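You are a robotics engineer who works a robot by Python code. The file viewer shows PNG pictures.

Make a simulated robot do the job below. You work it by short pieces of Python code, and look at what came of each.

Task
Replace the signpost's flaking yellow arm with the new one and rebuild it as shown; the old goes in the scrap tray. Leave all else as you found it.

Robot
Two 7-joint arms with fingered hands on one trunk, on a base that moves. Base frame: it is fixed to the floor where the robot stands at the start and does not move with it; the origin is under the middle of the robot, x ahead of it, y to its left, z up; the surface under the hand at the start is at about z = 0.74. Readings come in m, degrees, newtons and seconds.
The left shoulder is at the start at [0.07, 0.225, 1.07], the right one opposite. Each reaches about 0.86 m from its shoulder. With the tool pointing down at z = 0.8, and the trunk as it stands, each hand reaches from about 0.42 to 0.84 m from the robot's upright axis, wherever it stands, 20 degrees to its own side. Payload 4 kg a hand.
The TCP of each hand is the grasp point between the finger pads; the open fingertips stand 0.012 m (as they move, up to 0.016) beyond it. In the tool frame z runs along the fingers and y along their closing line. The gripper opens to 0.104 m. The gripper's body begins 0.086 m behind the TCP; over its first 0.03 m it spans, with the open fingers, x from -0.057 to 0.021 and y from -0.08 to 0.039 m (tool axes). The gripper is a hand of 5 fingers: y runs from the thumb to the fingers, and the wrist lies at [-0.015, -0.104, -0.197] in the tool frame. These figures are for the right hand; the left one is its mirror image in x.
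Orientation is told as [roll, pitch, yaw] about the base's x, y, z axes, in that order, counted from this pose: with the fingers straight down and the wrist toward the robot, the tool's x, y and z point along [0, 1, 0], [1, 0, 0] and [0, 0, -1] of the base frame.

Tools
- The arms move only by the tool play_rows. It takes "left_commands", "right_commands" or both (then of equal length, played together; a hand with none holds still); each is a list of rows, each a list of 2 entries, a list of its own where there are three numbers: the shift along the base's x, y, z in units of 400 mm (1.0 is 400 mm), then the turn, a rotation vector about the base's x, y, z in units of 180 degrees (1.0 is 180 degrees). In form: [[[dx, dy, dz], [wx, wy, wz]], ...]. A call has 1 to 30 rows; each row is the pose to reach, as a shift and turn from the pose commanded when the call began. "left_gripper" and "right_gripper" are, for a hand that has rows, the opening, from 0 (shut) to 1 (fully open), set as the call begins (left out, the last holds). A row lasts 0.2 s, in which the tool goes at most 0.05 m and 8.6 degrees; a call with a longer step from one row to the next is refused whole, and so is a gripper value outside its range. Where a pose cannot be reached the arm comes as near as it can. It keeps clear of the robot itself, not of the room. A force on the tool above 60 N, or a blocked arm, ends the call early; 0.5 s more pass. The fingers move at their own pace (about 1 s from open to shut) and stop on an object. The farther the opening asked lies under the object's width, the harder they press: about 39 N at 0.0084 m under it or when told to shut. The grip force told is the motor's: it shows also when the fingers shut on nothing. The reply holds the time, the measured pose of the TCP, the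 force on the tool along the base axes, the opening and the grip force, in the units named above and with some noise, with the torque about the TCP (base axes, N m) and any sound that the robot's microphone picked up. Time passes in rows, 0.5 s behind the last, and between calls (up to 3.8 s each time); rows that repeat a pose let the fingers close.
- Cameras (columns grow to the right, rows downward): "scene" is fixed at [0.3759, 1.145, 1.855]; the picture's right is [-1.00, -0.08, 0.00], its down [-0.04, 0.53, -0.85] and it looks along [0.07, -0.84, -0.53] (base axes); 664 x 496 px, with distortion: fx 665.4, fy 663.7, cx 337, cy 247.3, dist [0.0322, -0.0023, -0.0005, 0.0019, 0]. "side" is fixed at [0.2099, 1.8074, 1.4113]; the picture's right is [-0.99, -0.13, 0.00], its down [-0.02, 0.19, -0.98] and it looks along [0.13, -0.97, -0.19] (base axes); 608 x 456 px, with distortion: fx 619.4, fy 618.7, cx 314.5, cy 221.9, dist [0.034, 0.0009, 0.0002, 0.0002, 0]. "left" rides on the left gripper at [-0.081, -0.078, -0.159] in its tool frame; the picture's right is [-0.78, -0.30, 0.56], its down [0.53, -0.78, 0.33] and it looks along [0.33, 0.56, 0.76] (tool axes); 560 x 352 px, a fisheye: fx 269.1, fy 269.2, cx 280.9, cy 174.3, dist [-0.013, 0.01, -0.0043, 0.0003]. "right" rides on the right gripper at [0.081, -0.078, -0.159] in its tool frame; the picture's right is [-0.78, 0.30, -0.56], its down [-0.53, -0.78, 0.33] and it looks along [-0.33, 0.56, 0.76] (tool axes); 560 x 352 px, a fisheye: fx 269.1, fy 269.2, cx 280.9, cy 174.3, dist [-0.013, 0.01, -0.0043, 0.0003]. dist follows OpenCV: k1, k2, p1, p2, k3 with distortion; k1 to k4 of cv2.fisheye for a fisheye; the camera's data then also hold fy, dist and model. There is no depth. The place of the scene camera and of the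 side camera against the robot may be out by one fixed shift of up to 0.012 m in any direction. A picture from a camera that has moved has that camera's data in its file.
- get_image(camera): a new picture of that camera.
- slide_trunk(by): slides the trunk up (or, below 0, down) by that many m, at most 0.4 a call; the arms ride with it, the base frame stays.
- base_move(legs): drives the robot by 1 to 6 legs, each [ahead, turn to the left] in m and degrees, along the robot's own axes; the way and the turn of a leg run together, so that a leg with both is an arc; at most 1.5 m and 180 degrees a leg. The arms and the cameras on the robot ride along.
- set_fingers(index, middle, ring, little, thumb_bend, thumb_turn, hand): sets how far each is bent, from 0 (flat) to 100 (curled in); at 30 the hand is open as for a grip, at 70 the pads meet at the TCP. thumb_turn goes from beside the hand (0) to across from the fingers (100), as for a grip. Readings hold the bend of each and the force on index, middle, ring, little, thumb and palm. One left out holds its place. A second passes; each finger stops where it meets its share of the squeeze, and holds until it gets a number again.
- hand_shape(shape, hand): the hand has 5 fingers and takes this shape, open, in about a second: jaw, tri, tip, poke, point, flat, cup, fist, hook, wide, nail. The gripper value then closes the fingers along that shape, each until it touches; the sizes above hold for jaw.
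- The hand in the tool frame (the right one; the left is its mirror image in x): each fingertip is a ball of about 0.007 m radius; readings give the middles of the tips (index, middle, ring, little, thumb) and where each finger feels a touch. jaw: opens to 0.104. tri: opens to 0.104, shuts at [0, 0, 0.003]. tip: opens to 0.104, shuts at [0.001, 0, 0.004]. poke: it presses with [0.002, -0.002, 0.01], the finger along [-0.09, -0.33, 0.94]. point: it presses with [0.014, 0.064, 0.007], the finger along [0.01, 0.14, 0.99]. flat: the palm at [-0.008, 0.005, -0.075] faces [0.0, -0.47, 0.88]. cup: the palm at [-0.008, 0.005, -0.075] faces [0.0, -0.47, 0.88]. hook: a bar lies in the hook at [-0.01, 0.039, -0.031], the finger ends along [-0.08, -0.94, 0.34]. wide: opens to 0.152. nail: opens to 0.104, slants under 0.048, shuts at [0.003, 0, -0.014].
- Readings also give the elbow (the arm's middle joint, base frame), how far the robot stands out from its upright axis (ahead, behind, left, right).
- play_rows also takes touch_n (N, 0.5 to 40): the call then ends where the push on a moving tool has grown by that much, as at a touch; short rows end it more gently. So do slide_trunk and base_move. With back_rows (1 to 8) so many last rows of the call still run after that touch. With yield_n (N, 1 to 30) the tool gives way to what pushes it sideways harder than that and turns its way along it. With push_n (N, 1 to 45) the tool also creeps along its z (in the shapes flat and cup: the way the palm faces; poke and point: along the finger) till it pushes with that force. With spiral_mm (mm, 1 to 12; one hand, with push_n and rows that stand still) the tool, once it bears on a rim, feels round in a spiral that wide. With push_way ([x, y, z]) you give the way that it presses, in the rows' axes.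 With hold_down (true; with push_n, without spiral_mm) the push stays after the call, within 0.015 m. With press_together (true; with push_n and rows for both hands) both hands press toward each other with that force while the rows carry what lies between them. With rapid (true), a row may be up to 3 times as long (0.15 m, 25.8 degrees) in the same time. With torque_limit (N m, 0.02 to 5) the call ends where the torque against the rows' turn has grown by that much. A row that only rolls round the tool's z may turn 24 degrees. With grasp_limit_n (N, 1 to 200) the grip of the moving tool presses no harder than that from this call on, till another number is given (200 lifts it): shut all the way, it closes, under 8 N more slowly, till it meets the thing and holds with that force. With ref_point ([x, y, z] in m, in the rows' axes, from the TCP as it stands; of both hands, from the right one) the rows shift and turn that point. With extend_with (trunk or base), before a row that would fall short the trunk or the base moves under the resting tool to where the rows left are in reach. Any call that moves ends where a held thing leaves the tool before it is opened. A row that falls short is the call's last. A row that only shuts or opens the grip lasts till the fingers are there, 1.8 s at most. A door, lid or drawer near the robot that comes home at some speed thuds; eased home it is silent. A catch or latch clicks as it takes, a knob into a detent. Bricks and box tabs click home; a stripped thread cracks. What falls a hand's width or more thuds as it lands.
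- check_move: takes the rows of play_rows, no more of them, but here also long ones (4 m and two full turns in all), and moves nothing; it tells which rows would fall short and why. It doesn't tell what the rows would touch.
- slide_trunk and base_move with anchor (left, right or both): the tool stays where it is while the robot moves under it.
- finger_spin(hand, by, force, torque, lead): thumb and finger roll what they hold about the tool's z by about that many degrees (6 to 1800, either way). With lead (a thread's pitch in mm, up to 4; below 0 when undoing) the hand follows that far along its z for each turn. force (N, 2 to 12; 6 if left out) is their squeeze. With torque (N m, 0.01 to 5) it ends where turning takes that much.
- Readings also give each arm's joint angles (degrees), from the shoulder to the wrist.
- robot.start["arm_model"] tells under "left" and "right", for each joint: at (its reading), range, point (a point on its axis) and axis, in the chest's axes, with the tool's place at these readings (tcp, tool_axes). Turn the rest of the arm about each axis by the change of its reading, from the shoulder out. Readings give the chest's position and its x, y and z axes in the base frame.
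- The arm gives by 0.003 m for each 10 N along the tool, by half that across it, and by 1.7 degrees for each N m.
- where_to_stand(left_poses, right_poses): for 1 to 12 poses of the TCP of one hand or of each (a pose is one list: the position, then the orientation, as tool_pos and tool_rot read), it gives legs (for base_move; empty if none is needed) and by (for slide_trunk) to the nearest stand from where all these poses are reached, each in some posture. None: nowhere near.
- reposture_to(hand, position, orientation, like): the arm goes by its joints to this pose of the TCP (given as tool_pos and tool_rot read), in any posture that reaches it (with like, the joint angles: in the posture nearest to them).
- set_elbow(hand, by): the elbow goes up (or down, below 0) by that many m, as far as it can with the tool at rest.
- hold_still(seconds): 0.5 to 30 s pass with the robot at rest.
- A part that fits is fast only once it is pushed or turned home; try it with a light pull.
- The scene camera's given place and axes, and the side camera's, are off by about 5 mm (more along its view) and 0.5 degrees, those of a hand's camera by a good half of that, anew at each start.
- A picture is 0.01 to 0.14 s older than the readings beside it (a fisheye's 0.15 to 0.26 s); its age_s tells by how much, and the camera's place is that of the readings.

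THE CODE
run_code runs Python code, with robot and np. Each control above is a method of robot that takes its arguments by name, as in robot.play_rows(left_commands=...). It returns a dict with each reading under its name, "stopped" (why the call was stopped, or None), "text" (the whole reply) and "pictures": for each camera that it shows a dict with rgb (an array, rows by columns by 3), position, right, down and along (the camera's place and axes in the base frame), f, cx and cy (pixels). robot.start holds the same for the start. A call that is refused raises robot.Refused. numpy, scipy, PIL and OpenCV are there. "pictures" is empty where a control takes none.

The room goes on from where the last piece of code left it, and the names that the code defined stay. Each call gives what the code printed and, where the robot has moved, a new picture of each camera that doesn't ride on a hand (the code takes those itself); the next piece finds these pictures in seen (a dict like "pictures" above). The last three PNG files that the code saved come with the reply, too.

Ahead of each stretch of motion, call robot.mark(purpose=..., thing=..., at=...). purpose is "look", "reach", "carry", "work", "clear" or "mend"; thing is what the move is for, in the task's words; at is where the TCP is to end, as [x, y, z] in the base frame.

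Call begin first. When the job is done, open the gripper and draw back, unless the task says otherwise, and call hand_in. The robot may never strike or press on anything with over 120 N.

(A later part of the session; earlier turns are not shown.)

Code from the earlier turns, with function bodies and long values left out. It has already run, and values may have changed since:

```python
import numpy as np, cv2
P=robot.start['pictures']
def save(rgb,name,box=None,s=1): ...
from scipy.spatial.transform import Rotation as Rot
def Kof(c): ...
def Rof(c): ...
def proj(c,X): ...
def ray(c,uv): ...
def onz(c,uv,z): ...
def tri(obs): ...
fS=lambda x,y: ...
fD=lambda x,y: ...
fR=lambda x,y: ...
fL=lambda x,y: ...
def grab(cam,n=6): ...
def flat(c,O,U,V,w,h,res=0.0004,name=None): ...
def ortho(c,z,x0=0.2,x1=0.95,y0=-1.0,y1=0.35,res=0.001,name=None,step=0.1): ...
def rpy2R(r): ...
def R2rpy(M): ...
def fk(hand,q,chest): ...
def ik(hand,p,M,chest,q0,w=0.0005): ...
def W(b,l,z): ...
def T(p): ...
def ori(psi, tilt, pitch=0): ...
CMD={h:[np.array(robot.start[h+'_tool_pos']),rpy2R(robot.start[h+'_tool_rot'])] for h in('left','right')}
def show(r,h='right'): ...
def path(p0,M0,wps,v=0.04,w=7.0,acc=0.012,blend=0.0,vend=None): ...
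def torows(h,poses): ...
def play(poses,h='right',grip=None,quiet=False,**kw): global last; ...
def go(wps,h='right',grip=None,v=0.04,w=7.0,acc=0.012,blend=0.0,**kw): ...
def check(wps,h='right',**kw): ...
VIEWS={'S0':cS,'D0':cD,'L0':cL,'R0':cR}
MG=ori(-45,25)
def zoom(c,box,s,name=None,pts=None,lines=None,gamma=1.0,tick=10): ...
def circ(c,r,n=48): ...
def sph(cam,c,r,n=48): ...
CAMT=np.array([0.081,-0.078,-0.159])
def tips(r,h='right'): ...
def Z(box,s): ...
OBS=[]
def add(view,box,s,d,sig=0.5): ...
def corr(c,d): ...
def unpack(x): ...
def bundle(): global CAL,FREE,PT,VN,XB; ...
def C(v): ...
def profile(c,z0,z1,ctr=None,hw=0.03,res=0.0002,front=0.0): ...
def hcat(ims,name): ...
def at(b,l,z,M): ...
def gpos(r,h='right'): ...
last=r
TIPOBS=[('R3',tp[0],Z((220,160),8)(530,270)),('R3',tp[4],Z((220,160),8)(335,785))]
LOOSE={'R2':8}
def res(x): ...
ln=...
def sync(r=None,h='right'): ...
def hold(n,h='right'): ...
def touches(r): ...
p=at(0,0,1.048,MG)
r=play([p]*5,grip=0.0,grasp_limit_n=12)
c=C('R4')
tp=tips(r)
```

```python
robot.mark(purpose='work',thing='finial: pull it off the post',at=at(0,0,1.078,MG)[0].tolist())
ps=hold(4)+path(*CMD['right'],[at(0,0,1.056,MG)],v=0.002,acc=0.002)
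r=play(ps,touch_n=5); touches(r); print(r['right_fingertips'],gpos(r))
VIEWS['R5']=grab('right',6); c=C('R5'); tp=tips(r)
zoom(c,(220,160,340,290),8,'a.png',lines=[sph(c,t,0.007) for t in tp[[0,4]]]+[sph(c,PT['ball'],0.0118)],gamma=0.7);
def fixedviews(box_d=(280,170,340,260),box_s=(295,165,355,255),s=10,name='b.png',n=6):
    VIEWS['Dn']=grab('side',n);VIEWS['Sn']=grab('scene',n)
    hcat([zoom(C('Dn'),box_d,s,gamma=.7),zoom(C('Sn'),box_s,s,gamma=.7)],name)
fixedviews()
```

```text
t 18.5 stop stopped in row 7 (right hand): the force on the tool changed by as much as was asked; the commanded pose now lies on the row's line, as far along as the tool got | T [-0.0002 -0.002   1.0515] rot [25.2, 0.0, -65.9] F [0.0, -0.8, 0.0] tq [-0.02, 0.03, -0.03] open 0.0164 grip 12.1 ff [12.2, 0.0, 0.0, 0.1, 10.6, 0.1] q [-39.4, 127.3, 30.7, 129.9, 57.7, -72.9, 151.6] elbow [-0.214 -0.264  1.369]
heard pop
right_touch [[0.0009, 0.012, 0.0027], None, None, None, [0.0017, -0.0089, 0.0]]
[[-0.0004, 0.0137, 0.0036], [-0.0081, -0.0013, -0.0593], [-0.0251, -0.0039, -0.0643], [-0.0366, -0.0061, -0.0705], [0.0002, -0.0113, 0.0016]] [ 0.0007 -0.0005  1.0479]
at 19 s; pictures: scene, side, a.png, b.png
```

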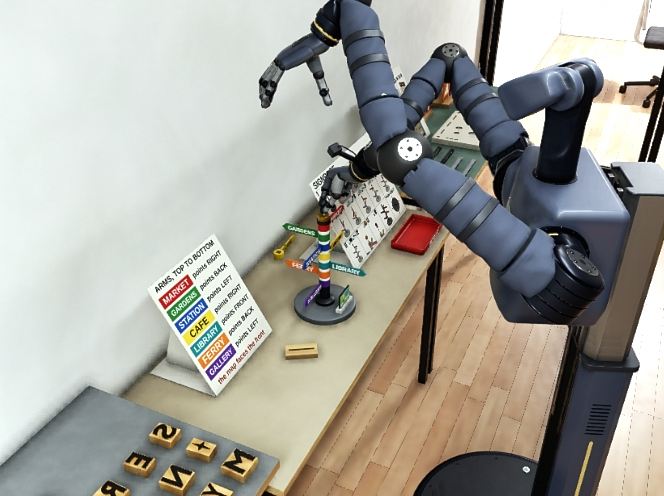

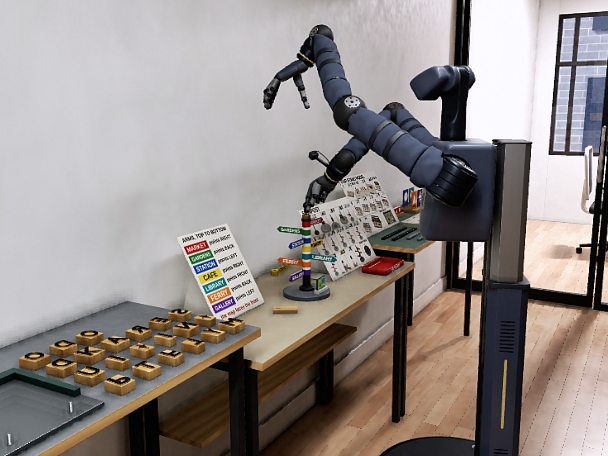

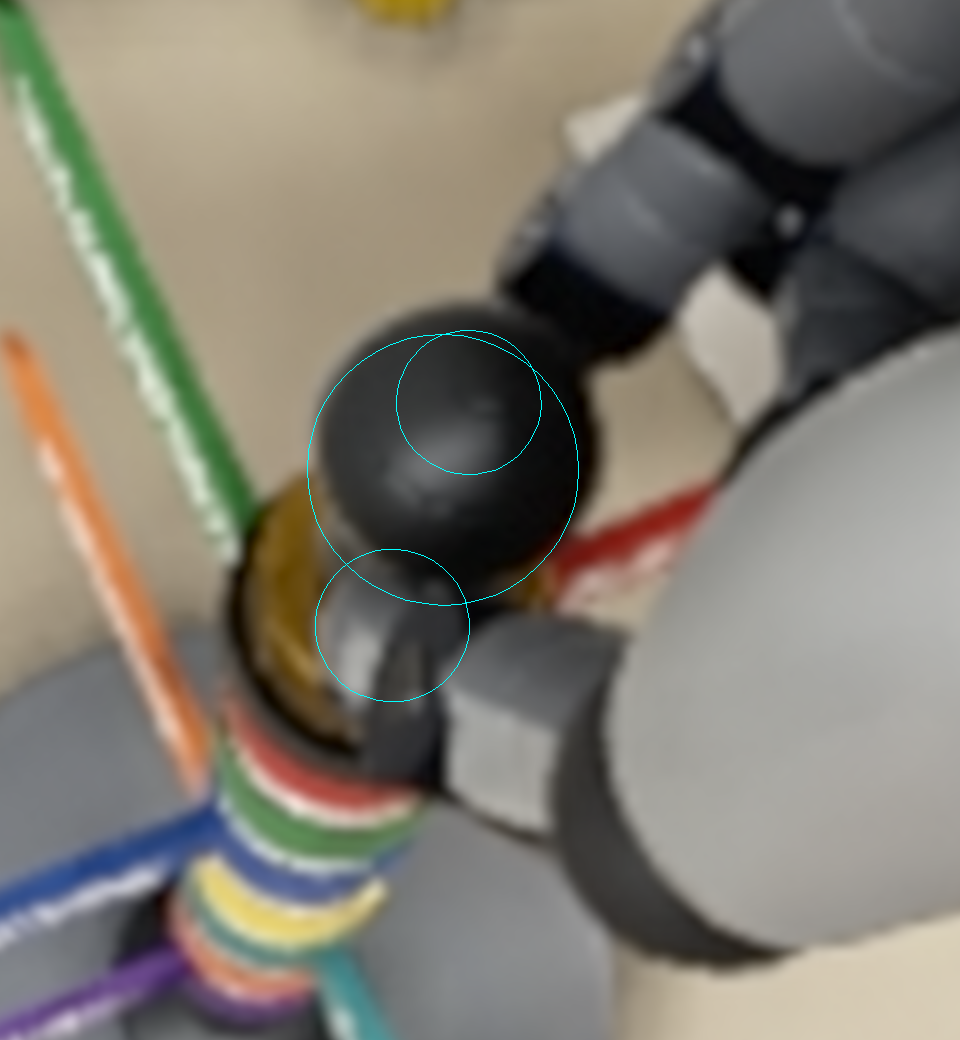

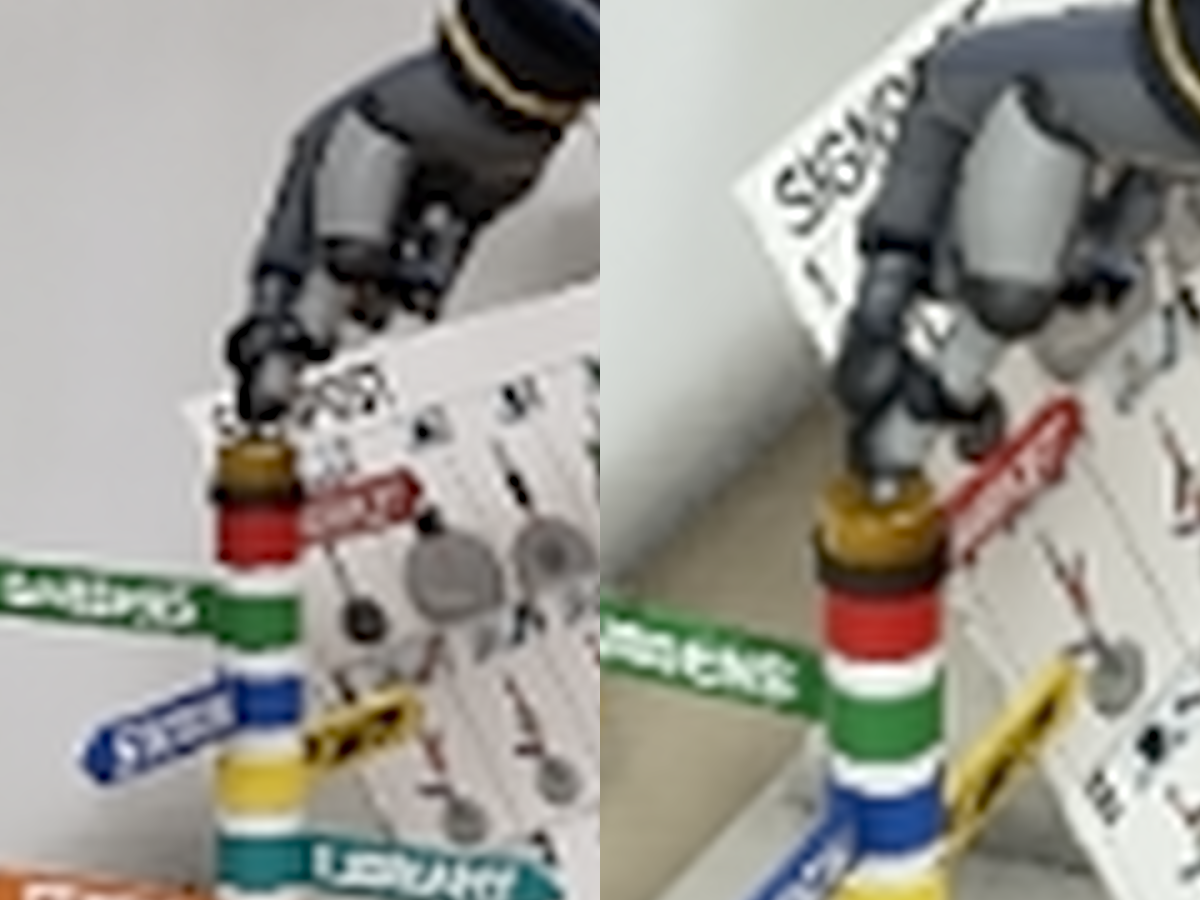

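```python
MOUNT_R=np.array([[-0.7769,0.2977,-0.5547],[-0.5353,-0.776,0.3333],[-0.3313,0.556,0.7623]])
MOUNT_R=Rot.from_matrix((Rof(P['right'])@rpy2R(robot.start['right_tool_rot'])).T).as_matrix().T
print(MOUNT_R)
def grabR(name,n=6,r=None):
    r=r or last; c=grab('right',n); M=rpy2R(r['right_tool_rot']); p=np.array(r['right_tool_pos'])
    c['raw']=(c['position'].copy(),Rof(c)); 
    c['position']=p+M@CAMT; c['right'],c['down'],c['along']=MOUNT_R@M.T; c['tcp']=(p,M); c['tips']=tips(r)
    VIEWS[name]=c; return C(name)
def gos(wps,n=2,h='right',grip=None,v=0.04,w=7.0,acc=0.012,blend=0.0,**kw):
    ps=path(*CMD[h],wps,v=v,w=w,acc=acc,blend=blend); return play(ps+[ps[-1]]*n,h,grip,**kw)
FIN_GRIP=(np.array(last['right_tool_pos']),rpy2R(last['right_tool_rot']))
r=gos([(*at(0,0,1.058,MG),0.004),(*at(0,0,1.085,MG),0.015)],acc=0.006); touches(r); print(r['right_fingertips'],gpos(r))
c=grabR('R6'); print((c['raw'][0]-c['tcp'][0])@c['tcp'][1], c['raw'][1]@c['tcp'][1])
zoom(c,(220,160,340,290),8,'a.png',gamma=0.7,pts=[W(0,0,z) for z in(1.033,1.04,1.05)]);
fixedviews((280,160,340,250),(295,155,355,245))
```

```text
[[-0.7773  0.297  -0.5547]
 [-0.5342 -0.7773  0.3323]
 [-0.3325  0.5545  0.7629]]
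t 20.2 stop None | T [-0.0027 -0.0012  1.0888] rot [25.0, 0.1, -66.4] F [0.1, 0.0, 0.2] tq [-0.01, 0.01, 0.02] open 0.0164 grip 11.7 ff [12.1, 0.1, 0.1, 0.0, 11.2, 0.0] q [-33.9, 127.2, 32.5, 129.3, 64.6, -74.7, 146.9] elbow [-0.228 -0.27   1.382]
right_touch [[0.0011, 0.012, 0.0028], None, None, None, [0.001, -0.009, 0.0002]]
[[-0.0004, 0.0137, 0.0036], [-0.0081, -0.0013, -0.0593], [-0.0251, -0.0039, -0.0643], [-0.0366, -0.0061, -0.0705], [0.0002, -0.0113, 0.0016]] [-0.0019  0.0004  1.0852]
[ 0.0811 -0.0787 -0.1594] [[-0.7758  0.2955 -0.5575]
 [-0.5349 -0.7766  0.3329]
 [-0.3346  0.5566  0.7605]]
at 20 s; pictures: scene, side, a.png, b.png
```

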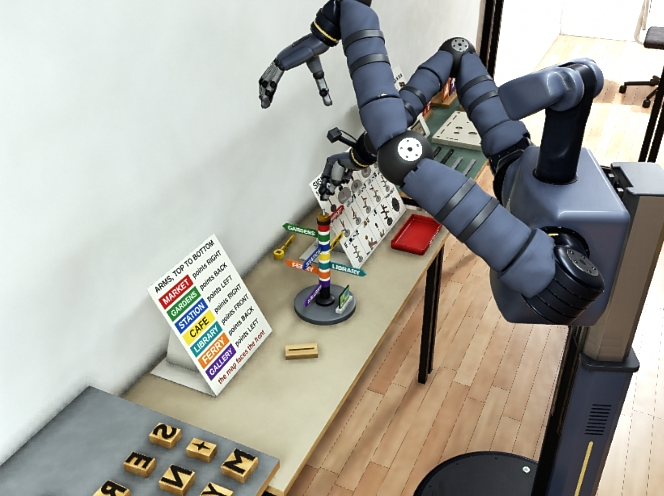

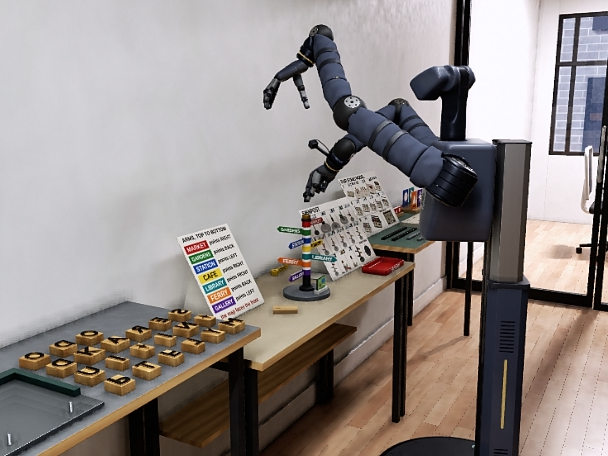

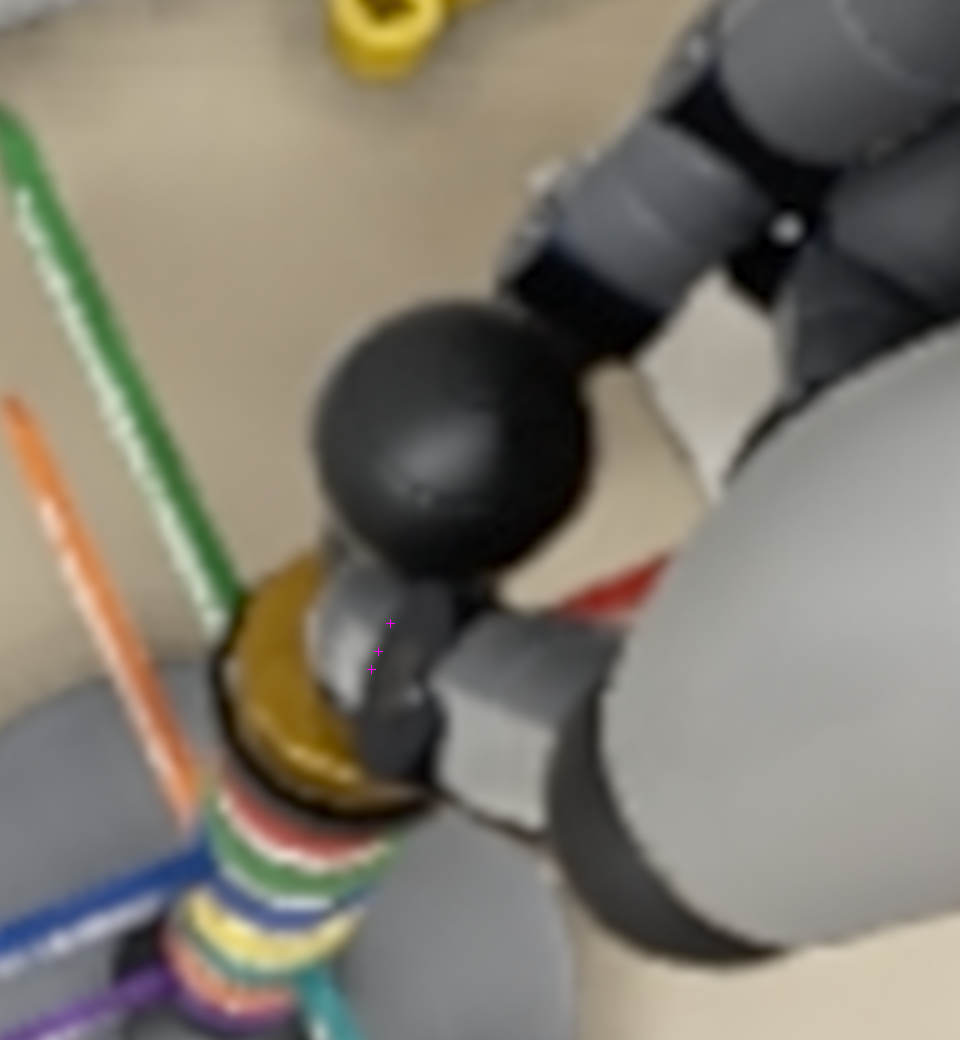

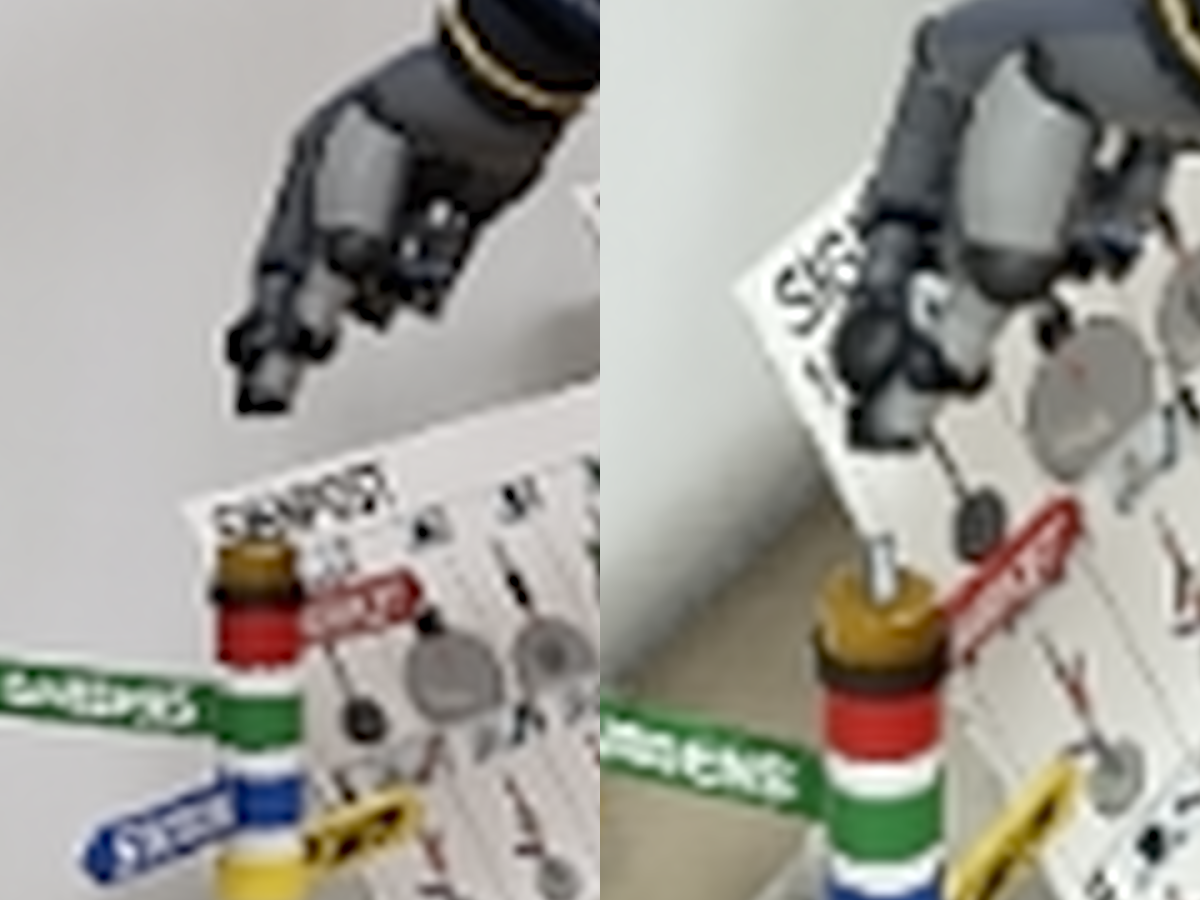

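```python
SP={'finial':(-0.07,-0.20),'lantern':(-0.125,-0.245)}
b,l=SP['finial']
sync()
wps=[at(-0.06,-0.13,1.07,MG),at(b,l,0.97,MG),at(b,l,0.772,MG)]
check(wps,blend=0.03)
robot.mark(purpose='carry',thing='finial',at=at(b,l,0.754,MG)[0].tolist())
r=go(wps,blend=0.03,v=0.045)
if not r['stopped']:
    r=go([at(b,l,0.744,MG)],v=0.003,acc=0.003,touch_n=1.5); touches(r); print(gpos(r))
c=grabR('R7'); save(c['rgb'],'a.png',s=2)
fixedviews((330,230,410,300),(340,220,430,320),8)
```

```text
every row is in reach
right fingertips at the last pose, as now bent (base frame): [[0.378, -0.487, 0.773], [0.341, -0.486, 0.826], [0.324, -0.491, 0.824], [0.311, -0.495, 0.824], [0.368, -0.463, 0.774]]
t 22.2 stop stopped in row 7 (right hand): the held thing left the tool; the commanded pose is now the measured one | T [-0.0568 -0.1272  1.0658] rot [24.8, 0.3, -65.3] F [0.7, 0.1, 0.4] tq [-0.02, 0.06, -0.02] open 0.003 grip 0.1 ff [0.1, 0.0, 0.0, 0.1, 0.1, 0.1] q [-16.3, 70.4, 31.7, 142.0, 45.9, -100.2, 104.2] elbow [-0.338 -0.377  1.115]
heard thud
at 23 s; pictures: scene, side, a.png, b.png
```

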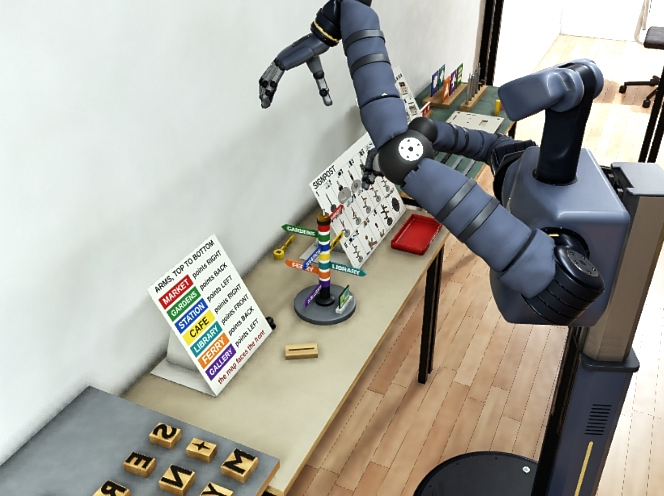

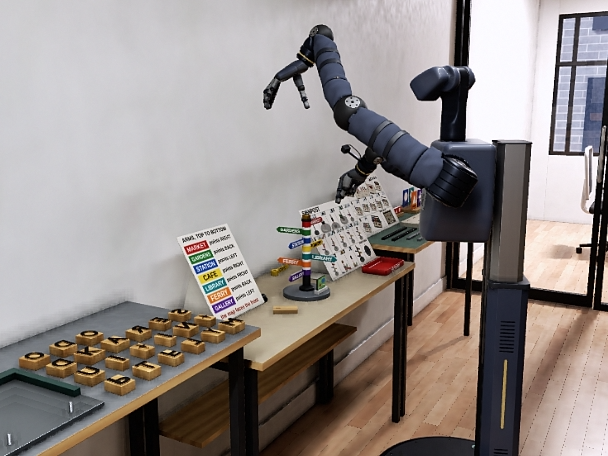

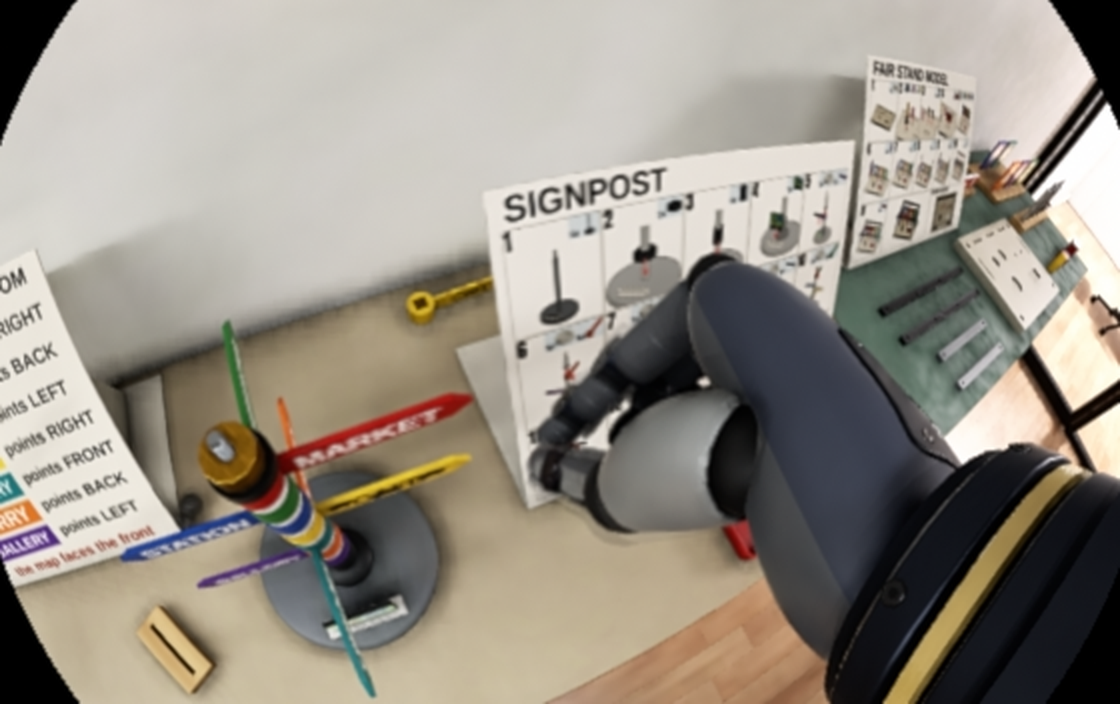

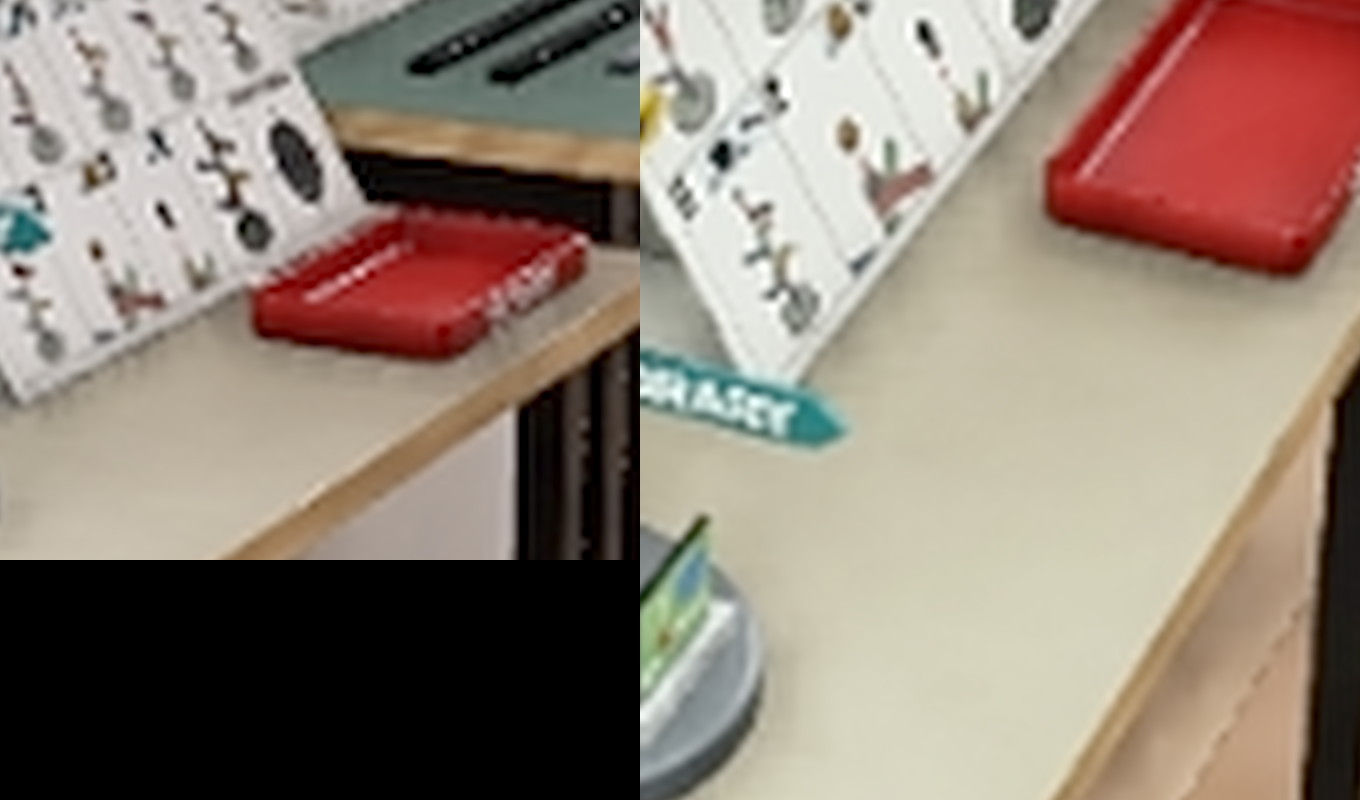

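```python
r=robot.hold_still(seconds=1.0); last=r; show(r); sync()
c=grabR('R8',10); VIEWS['L8']=grab('left',10);VIEWS['S8']=grab('scene',10);VIEWS['D8']=grab('side',10)
hcat([zoom(c,(60,170,140,280),8,gamma=.7),zoom(C('L8'),(380,170,460,280),8,gamma=.7)],'a.png')
hcat([zoom(C('S8'),(240,280,320,370),8,gamma=.7),zoom(C('D8'),(230,250,310,340),8,gamma=.7)],'b.png')
zoom(c,(80,190,160,280),12,'c.png',gamma=.8);
```

```text
t 24.0 stop None | T [-0.0583 -0.1292  1.0666] rot [25.0, 0.2, -65.4] F [-0.7, 0.2, 0.1] tq [-0.02, 0.03, -0.02] open 0.0 grip 12.0 ff [0.1, 0.0, 0.1, 0.0, 0.0, 0.0] q [-16.2, 70.6, 31.7, 141.9, 46.0, -100.2, 104.4] elbow [-0.339 -0.376  1.118]
at 24 s; pictures: scene, side, a.png, b.png, c.png
```

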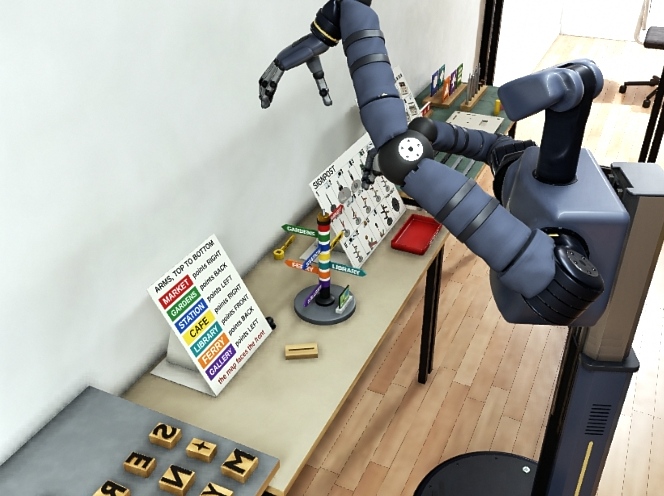

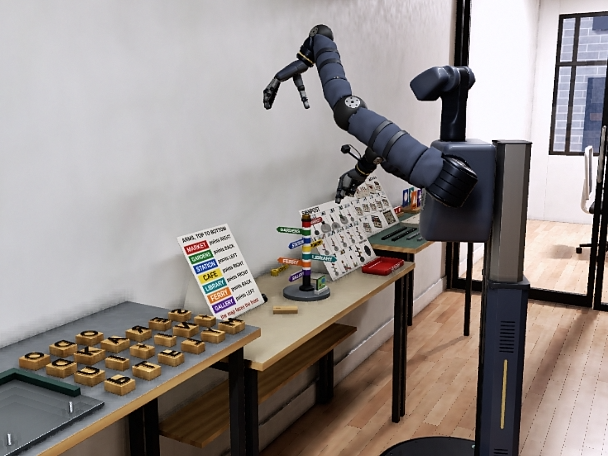

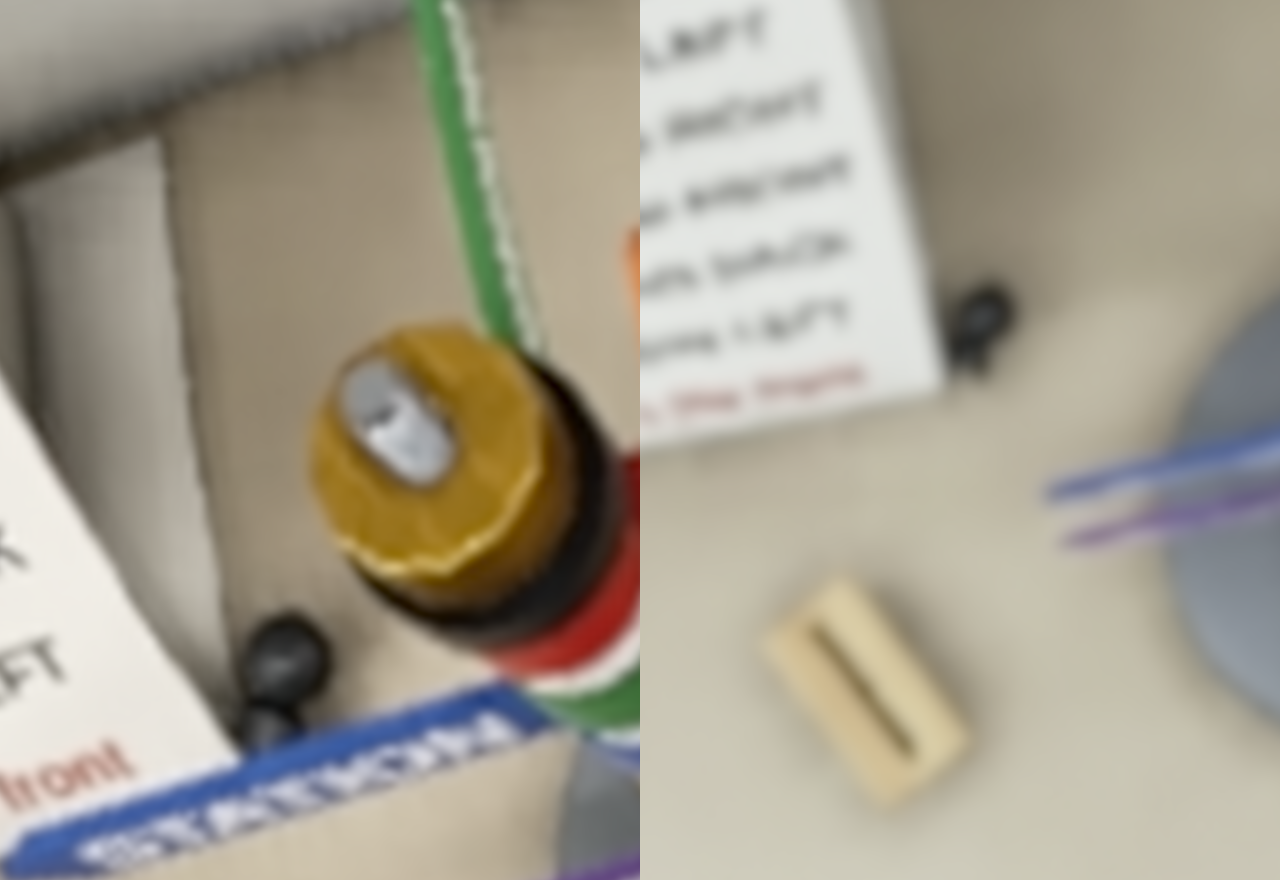

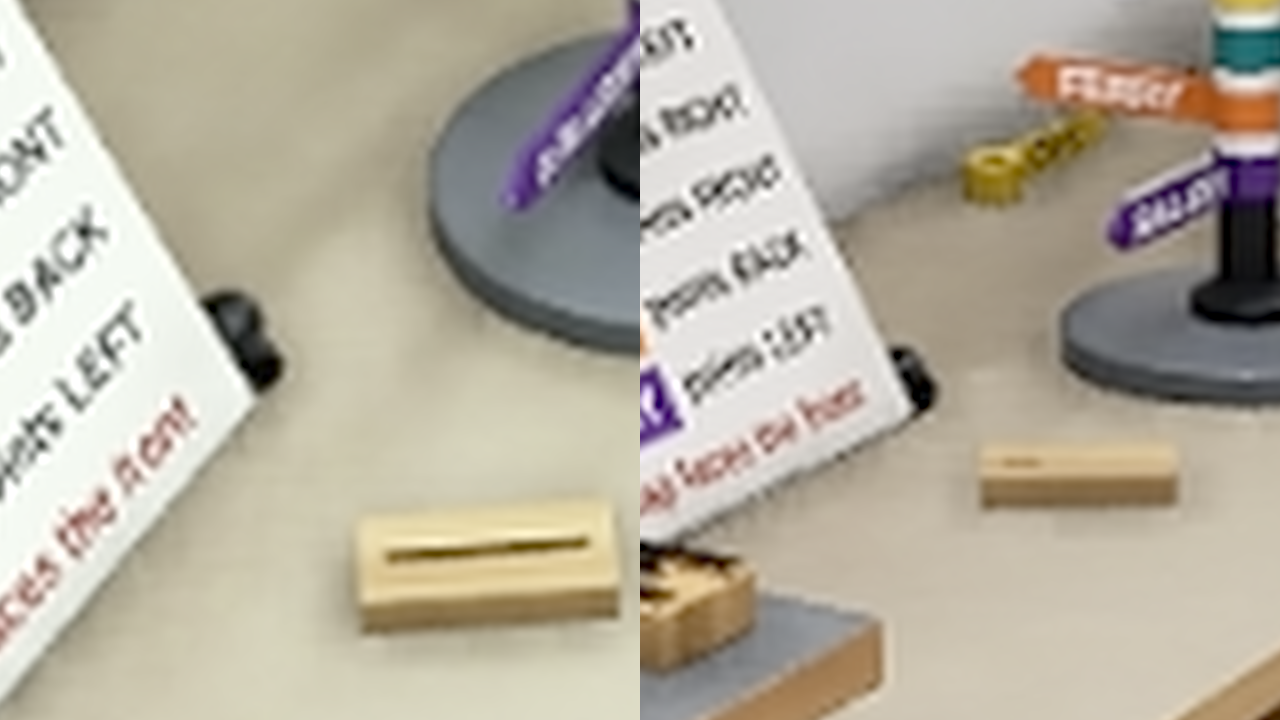

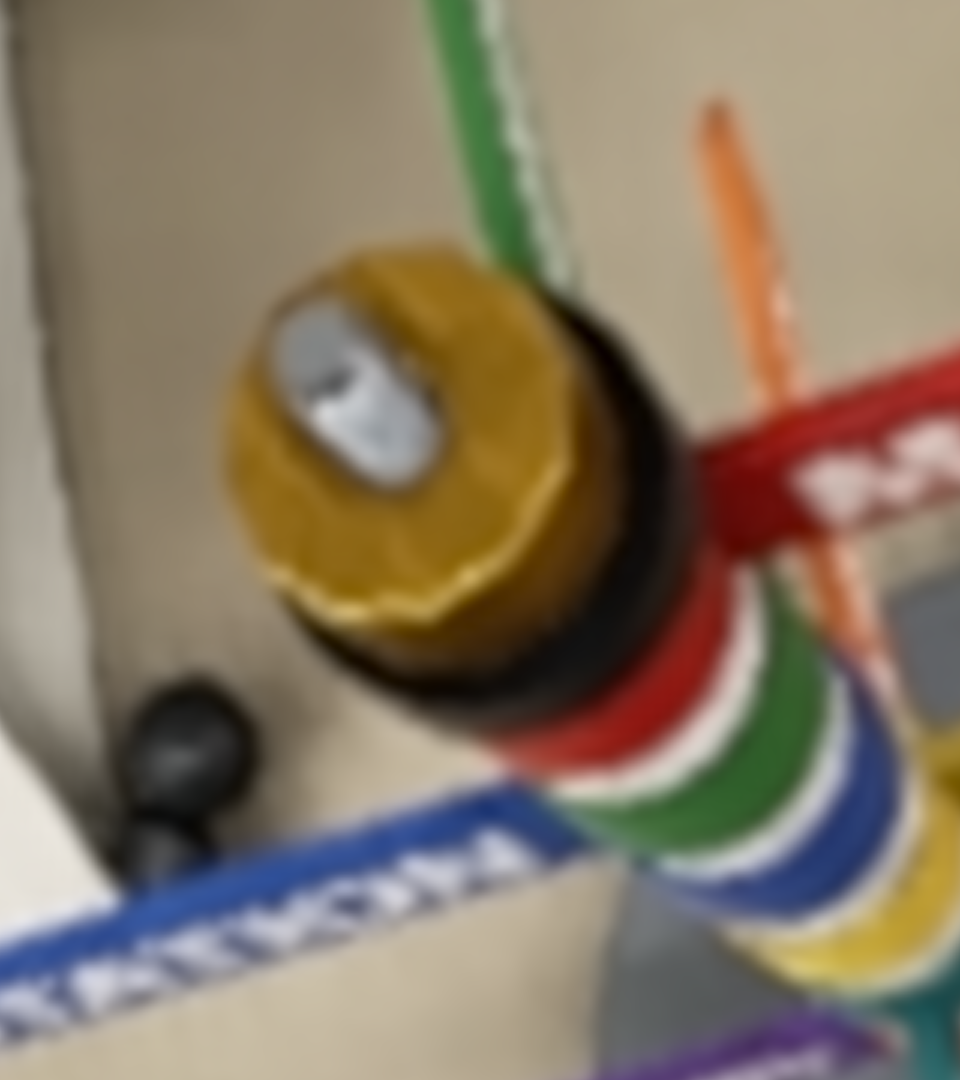

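```python
print(tri([(C('R8'),Z((80,190),12)(190,748)),(C('L8'),Z((380,170),8)(985-640,312)),(C('S8'),Z((240,280),8)(232,322))]))
robot.mark(purpose='reach',thing='lantern',at=W(0,0,1.033).tolist())
r=robot.hand_shape(shape='tri',hand='right'); last=r; show(r); print(r['right_fingertips'],r['right_bend'])
MV=ori(-10,0)
G=np.array([0,0,0.003])
wps=[at(-0.01,-0.02,1.085,MV),at(0,0,1.075,MV),(*at(0,0,1.029,MV),0.015)]
check(wps,blend=0.01)
r=gos(wps,grip=0.46,v=0.03,w=6,blend=0.01,n=3); print(r['right_fingertips'],gpos(r))
c=grabR('R9',8); tp=tips(r)
zoom(c,(220,150,350,290),8,'a.png',lines=[sph(c,t,0.007) for t in tp[[0,1,4]]]+[circ(W(0,0,1.033),.014),circ(W(0,0,1.05),.004),circ(W(0,0,1.019),.0165)],gamma=0.7);
fixedviews((280,160,340,250),(295,155,355,245))
```

```text
(array([ 0.6506, -0.2187,  0.7596]), [[0.2, 0.3], [0.4, 0.6], [-1.0, -0.3]])
t 24.9 stop None | T [-0.0583 -0.1292  1.0665] rot [25.0, 0.2, -65.4] F [0.7, -0.5, -0.2] tq [-0.01, 0.01, -0.04] open 0.0943 grip 0.1 ff [0.0, 0.1, 0.0, 0.0, 0.0, 0.1] q [-16.2, 70.6, 31.7, 141.9, 46.0, -100.2, 104.4] elbow [-0.339 -0.376  1.118]
[[0.0069, 0.0569, 0.0029], [-0.0104, 0.0497, 0.004], [-0.0251, -0.0055, -0.0589], [-0.0364, -0.0075, -0.063], [-0.0001, -0.0545, 0.0026]] [31.0, 37.0, 98.0, 97.0, 20.0, 99.0]
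every row is in reach
right fingertips at the last pose, as now bent (base frame): [[0.564, -0.334, 1.03], [0.553, -0.348, 1.029], [0.491, -0.329, 1.092], [0.485, -0.338, 1.096], [0.461, -0.282, 1.031]]
t 28.4 stop None | T [-0.0005  0.0015  1.0319] rot [0.2, 0.2, -31.0] F [0.5, -0.5, -0.3] tq [0.0, -0.01, 0.0] open 0.0482 grip 0.0 ff [0.0, 0.0, 0.0, 0.0, 0.0, 0.0] q [-39.9, 130.3, 29.6, 121.8, 66.7, -61.9, 102.4] elbow [-0.209 -0.25   1.376]
[[0.0097, 0.0314, 0.0037], [-0.0091, 0.0312, 0.0039], [-0.0244, -0.0071, -0.0555], [-0.0355, -0.0081, -0.061], [0.0007, -0.0323, 0.0028]] [-0.0006  0.0015  1.0289]
at 28 s; pictures: scene, side, a.png, b.png
```

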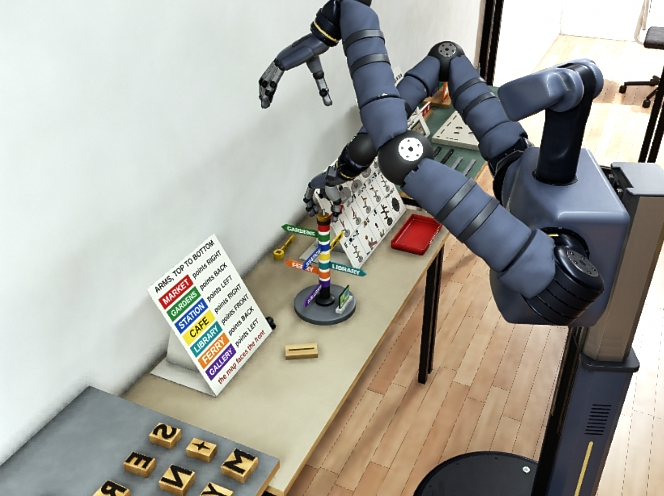

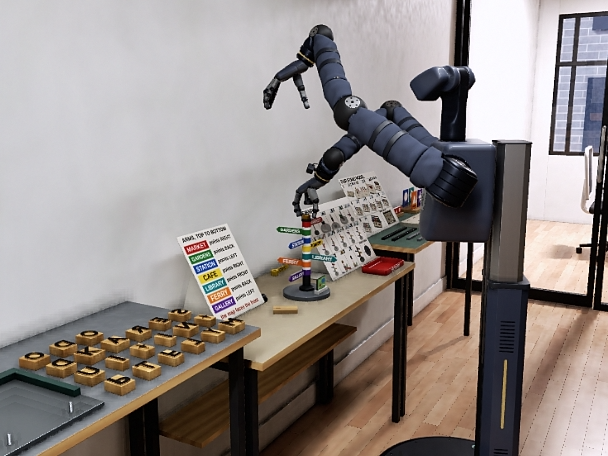

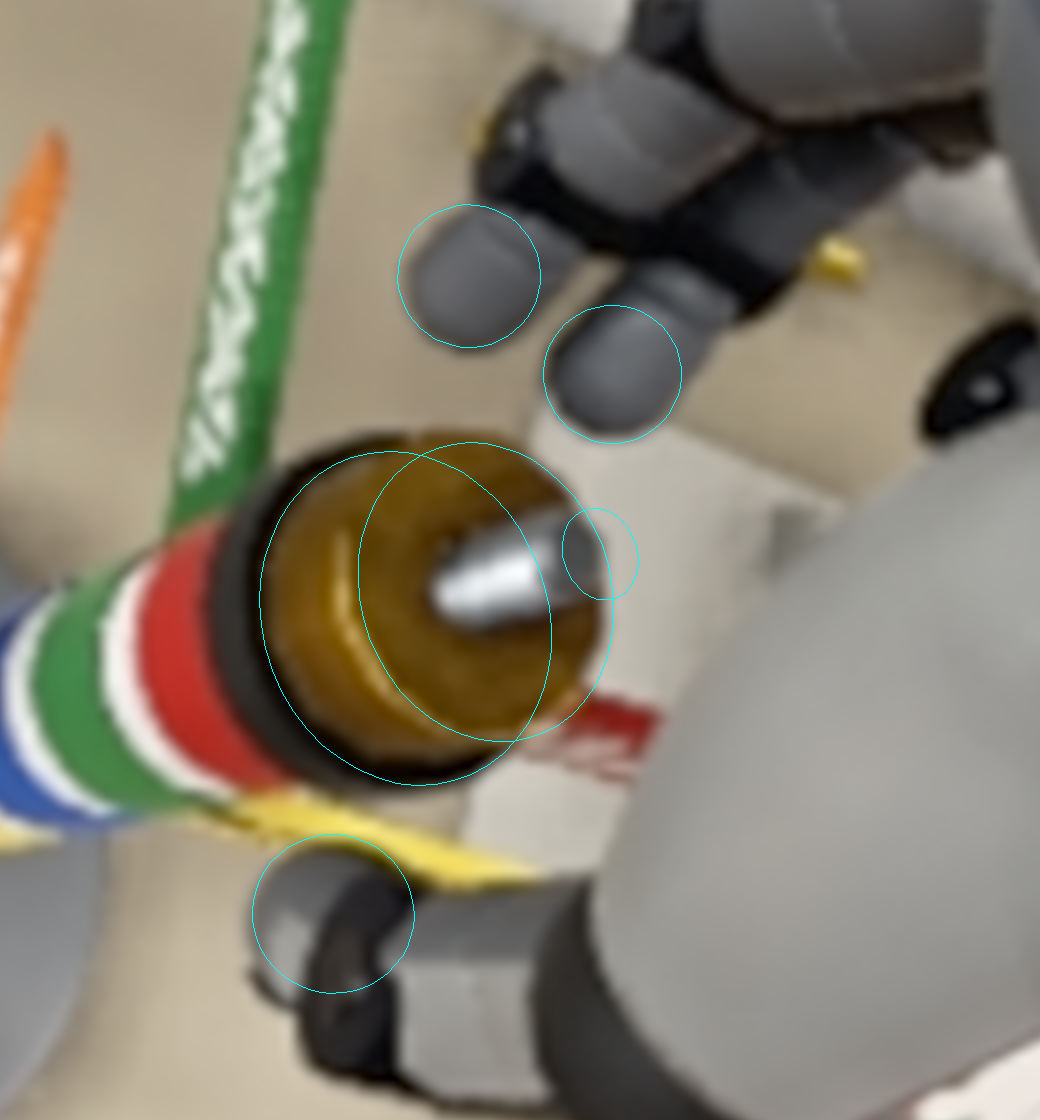

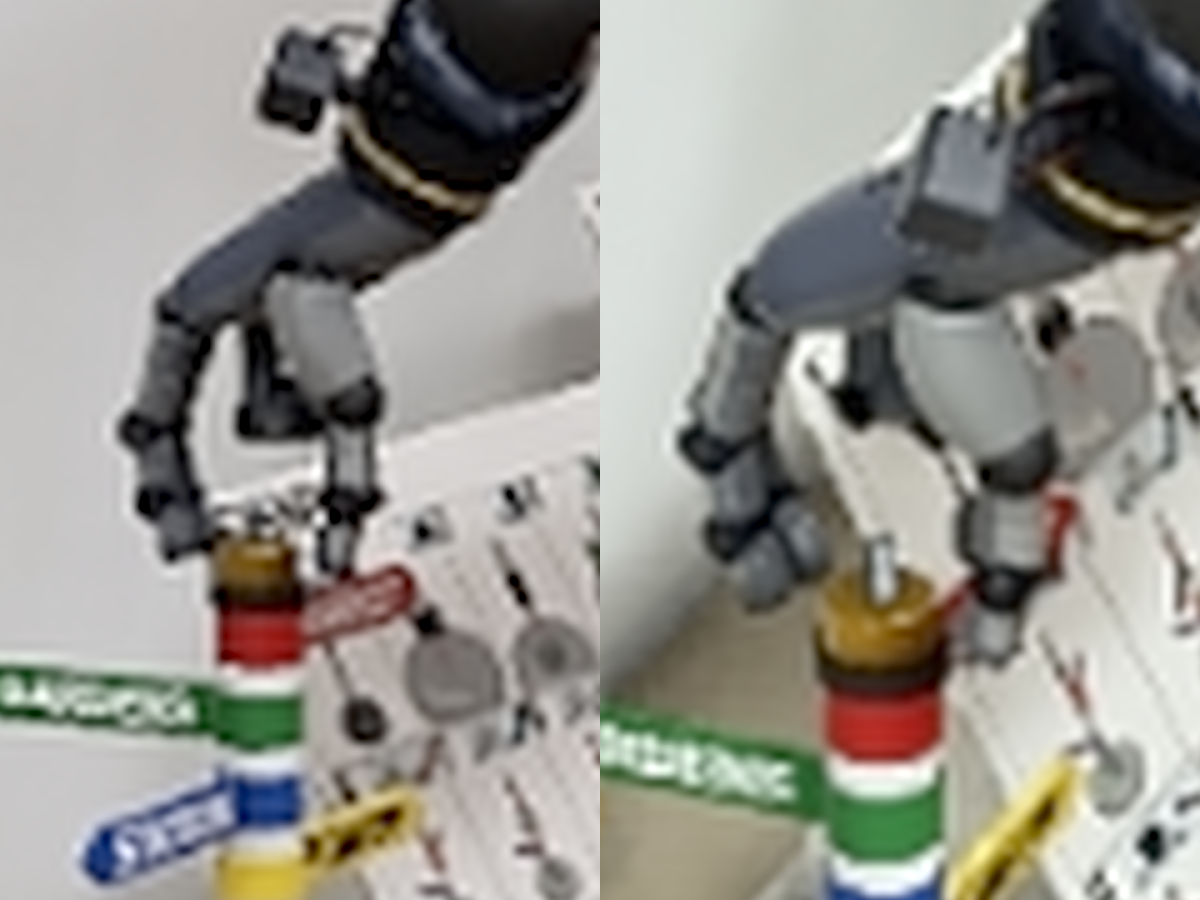

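```python
c=C('R9'); zoom(c,(150,20,350,260),5,'a.png',pts=list(PT.values()))
c=C('R8'); zoom(c,(40,130,260,352),5,'b.png',pts=list(PT.values()))
c=C('R9'); zoom(c,(250,195,310,255),16,'c.png',gamma=.7);
```

```text
at 28 s; pictures: a.png, b.png, c.png
```

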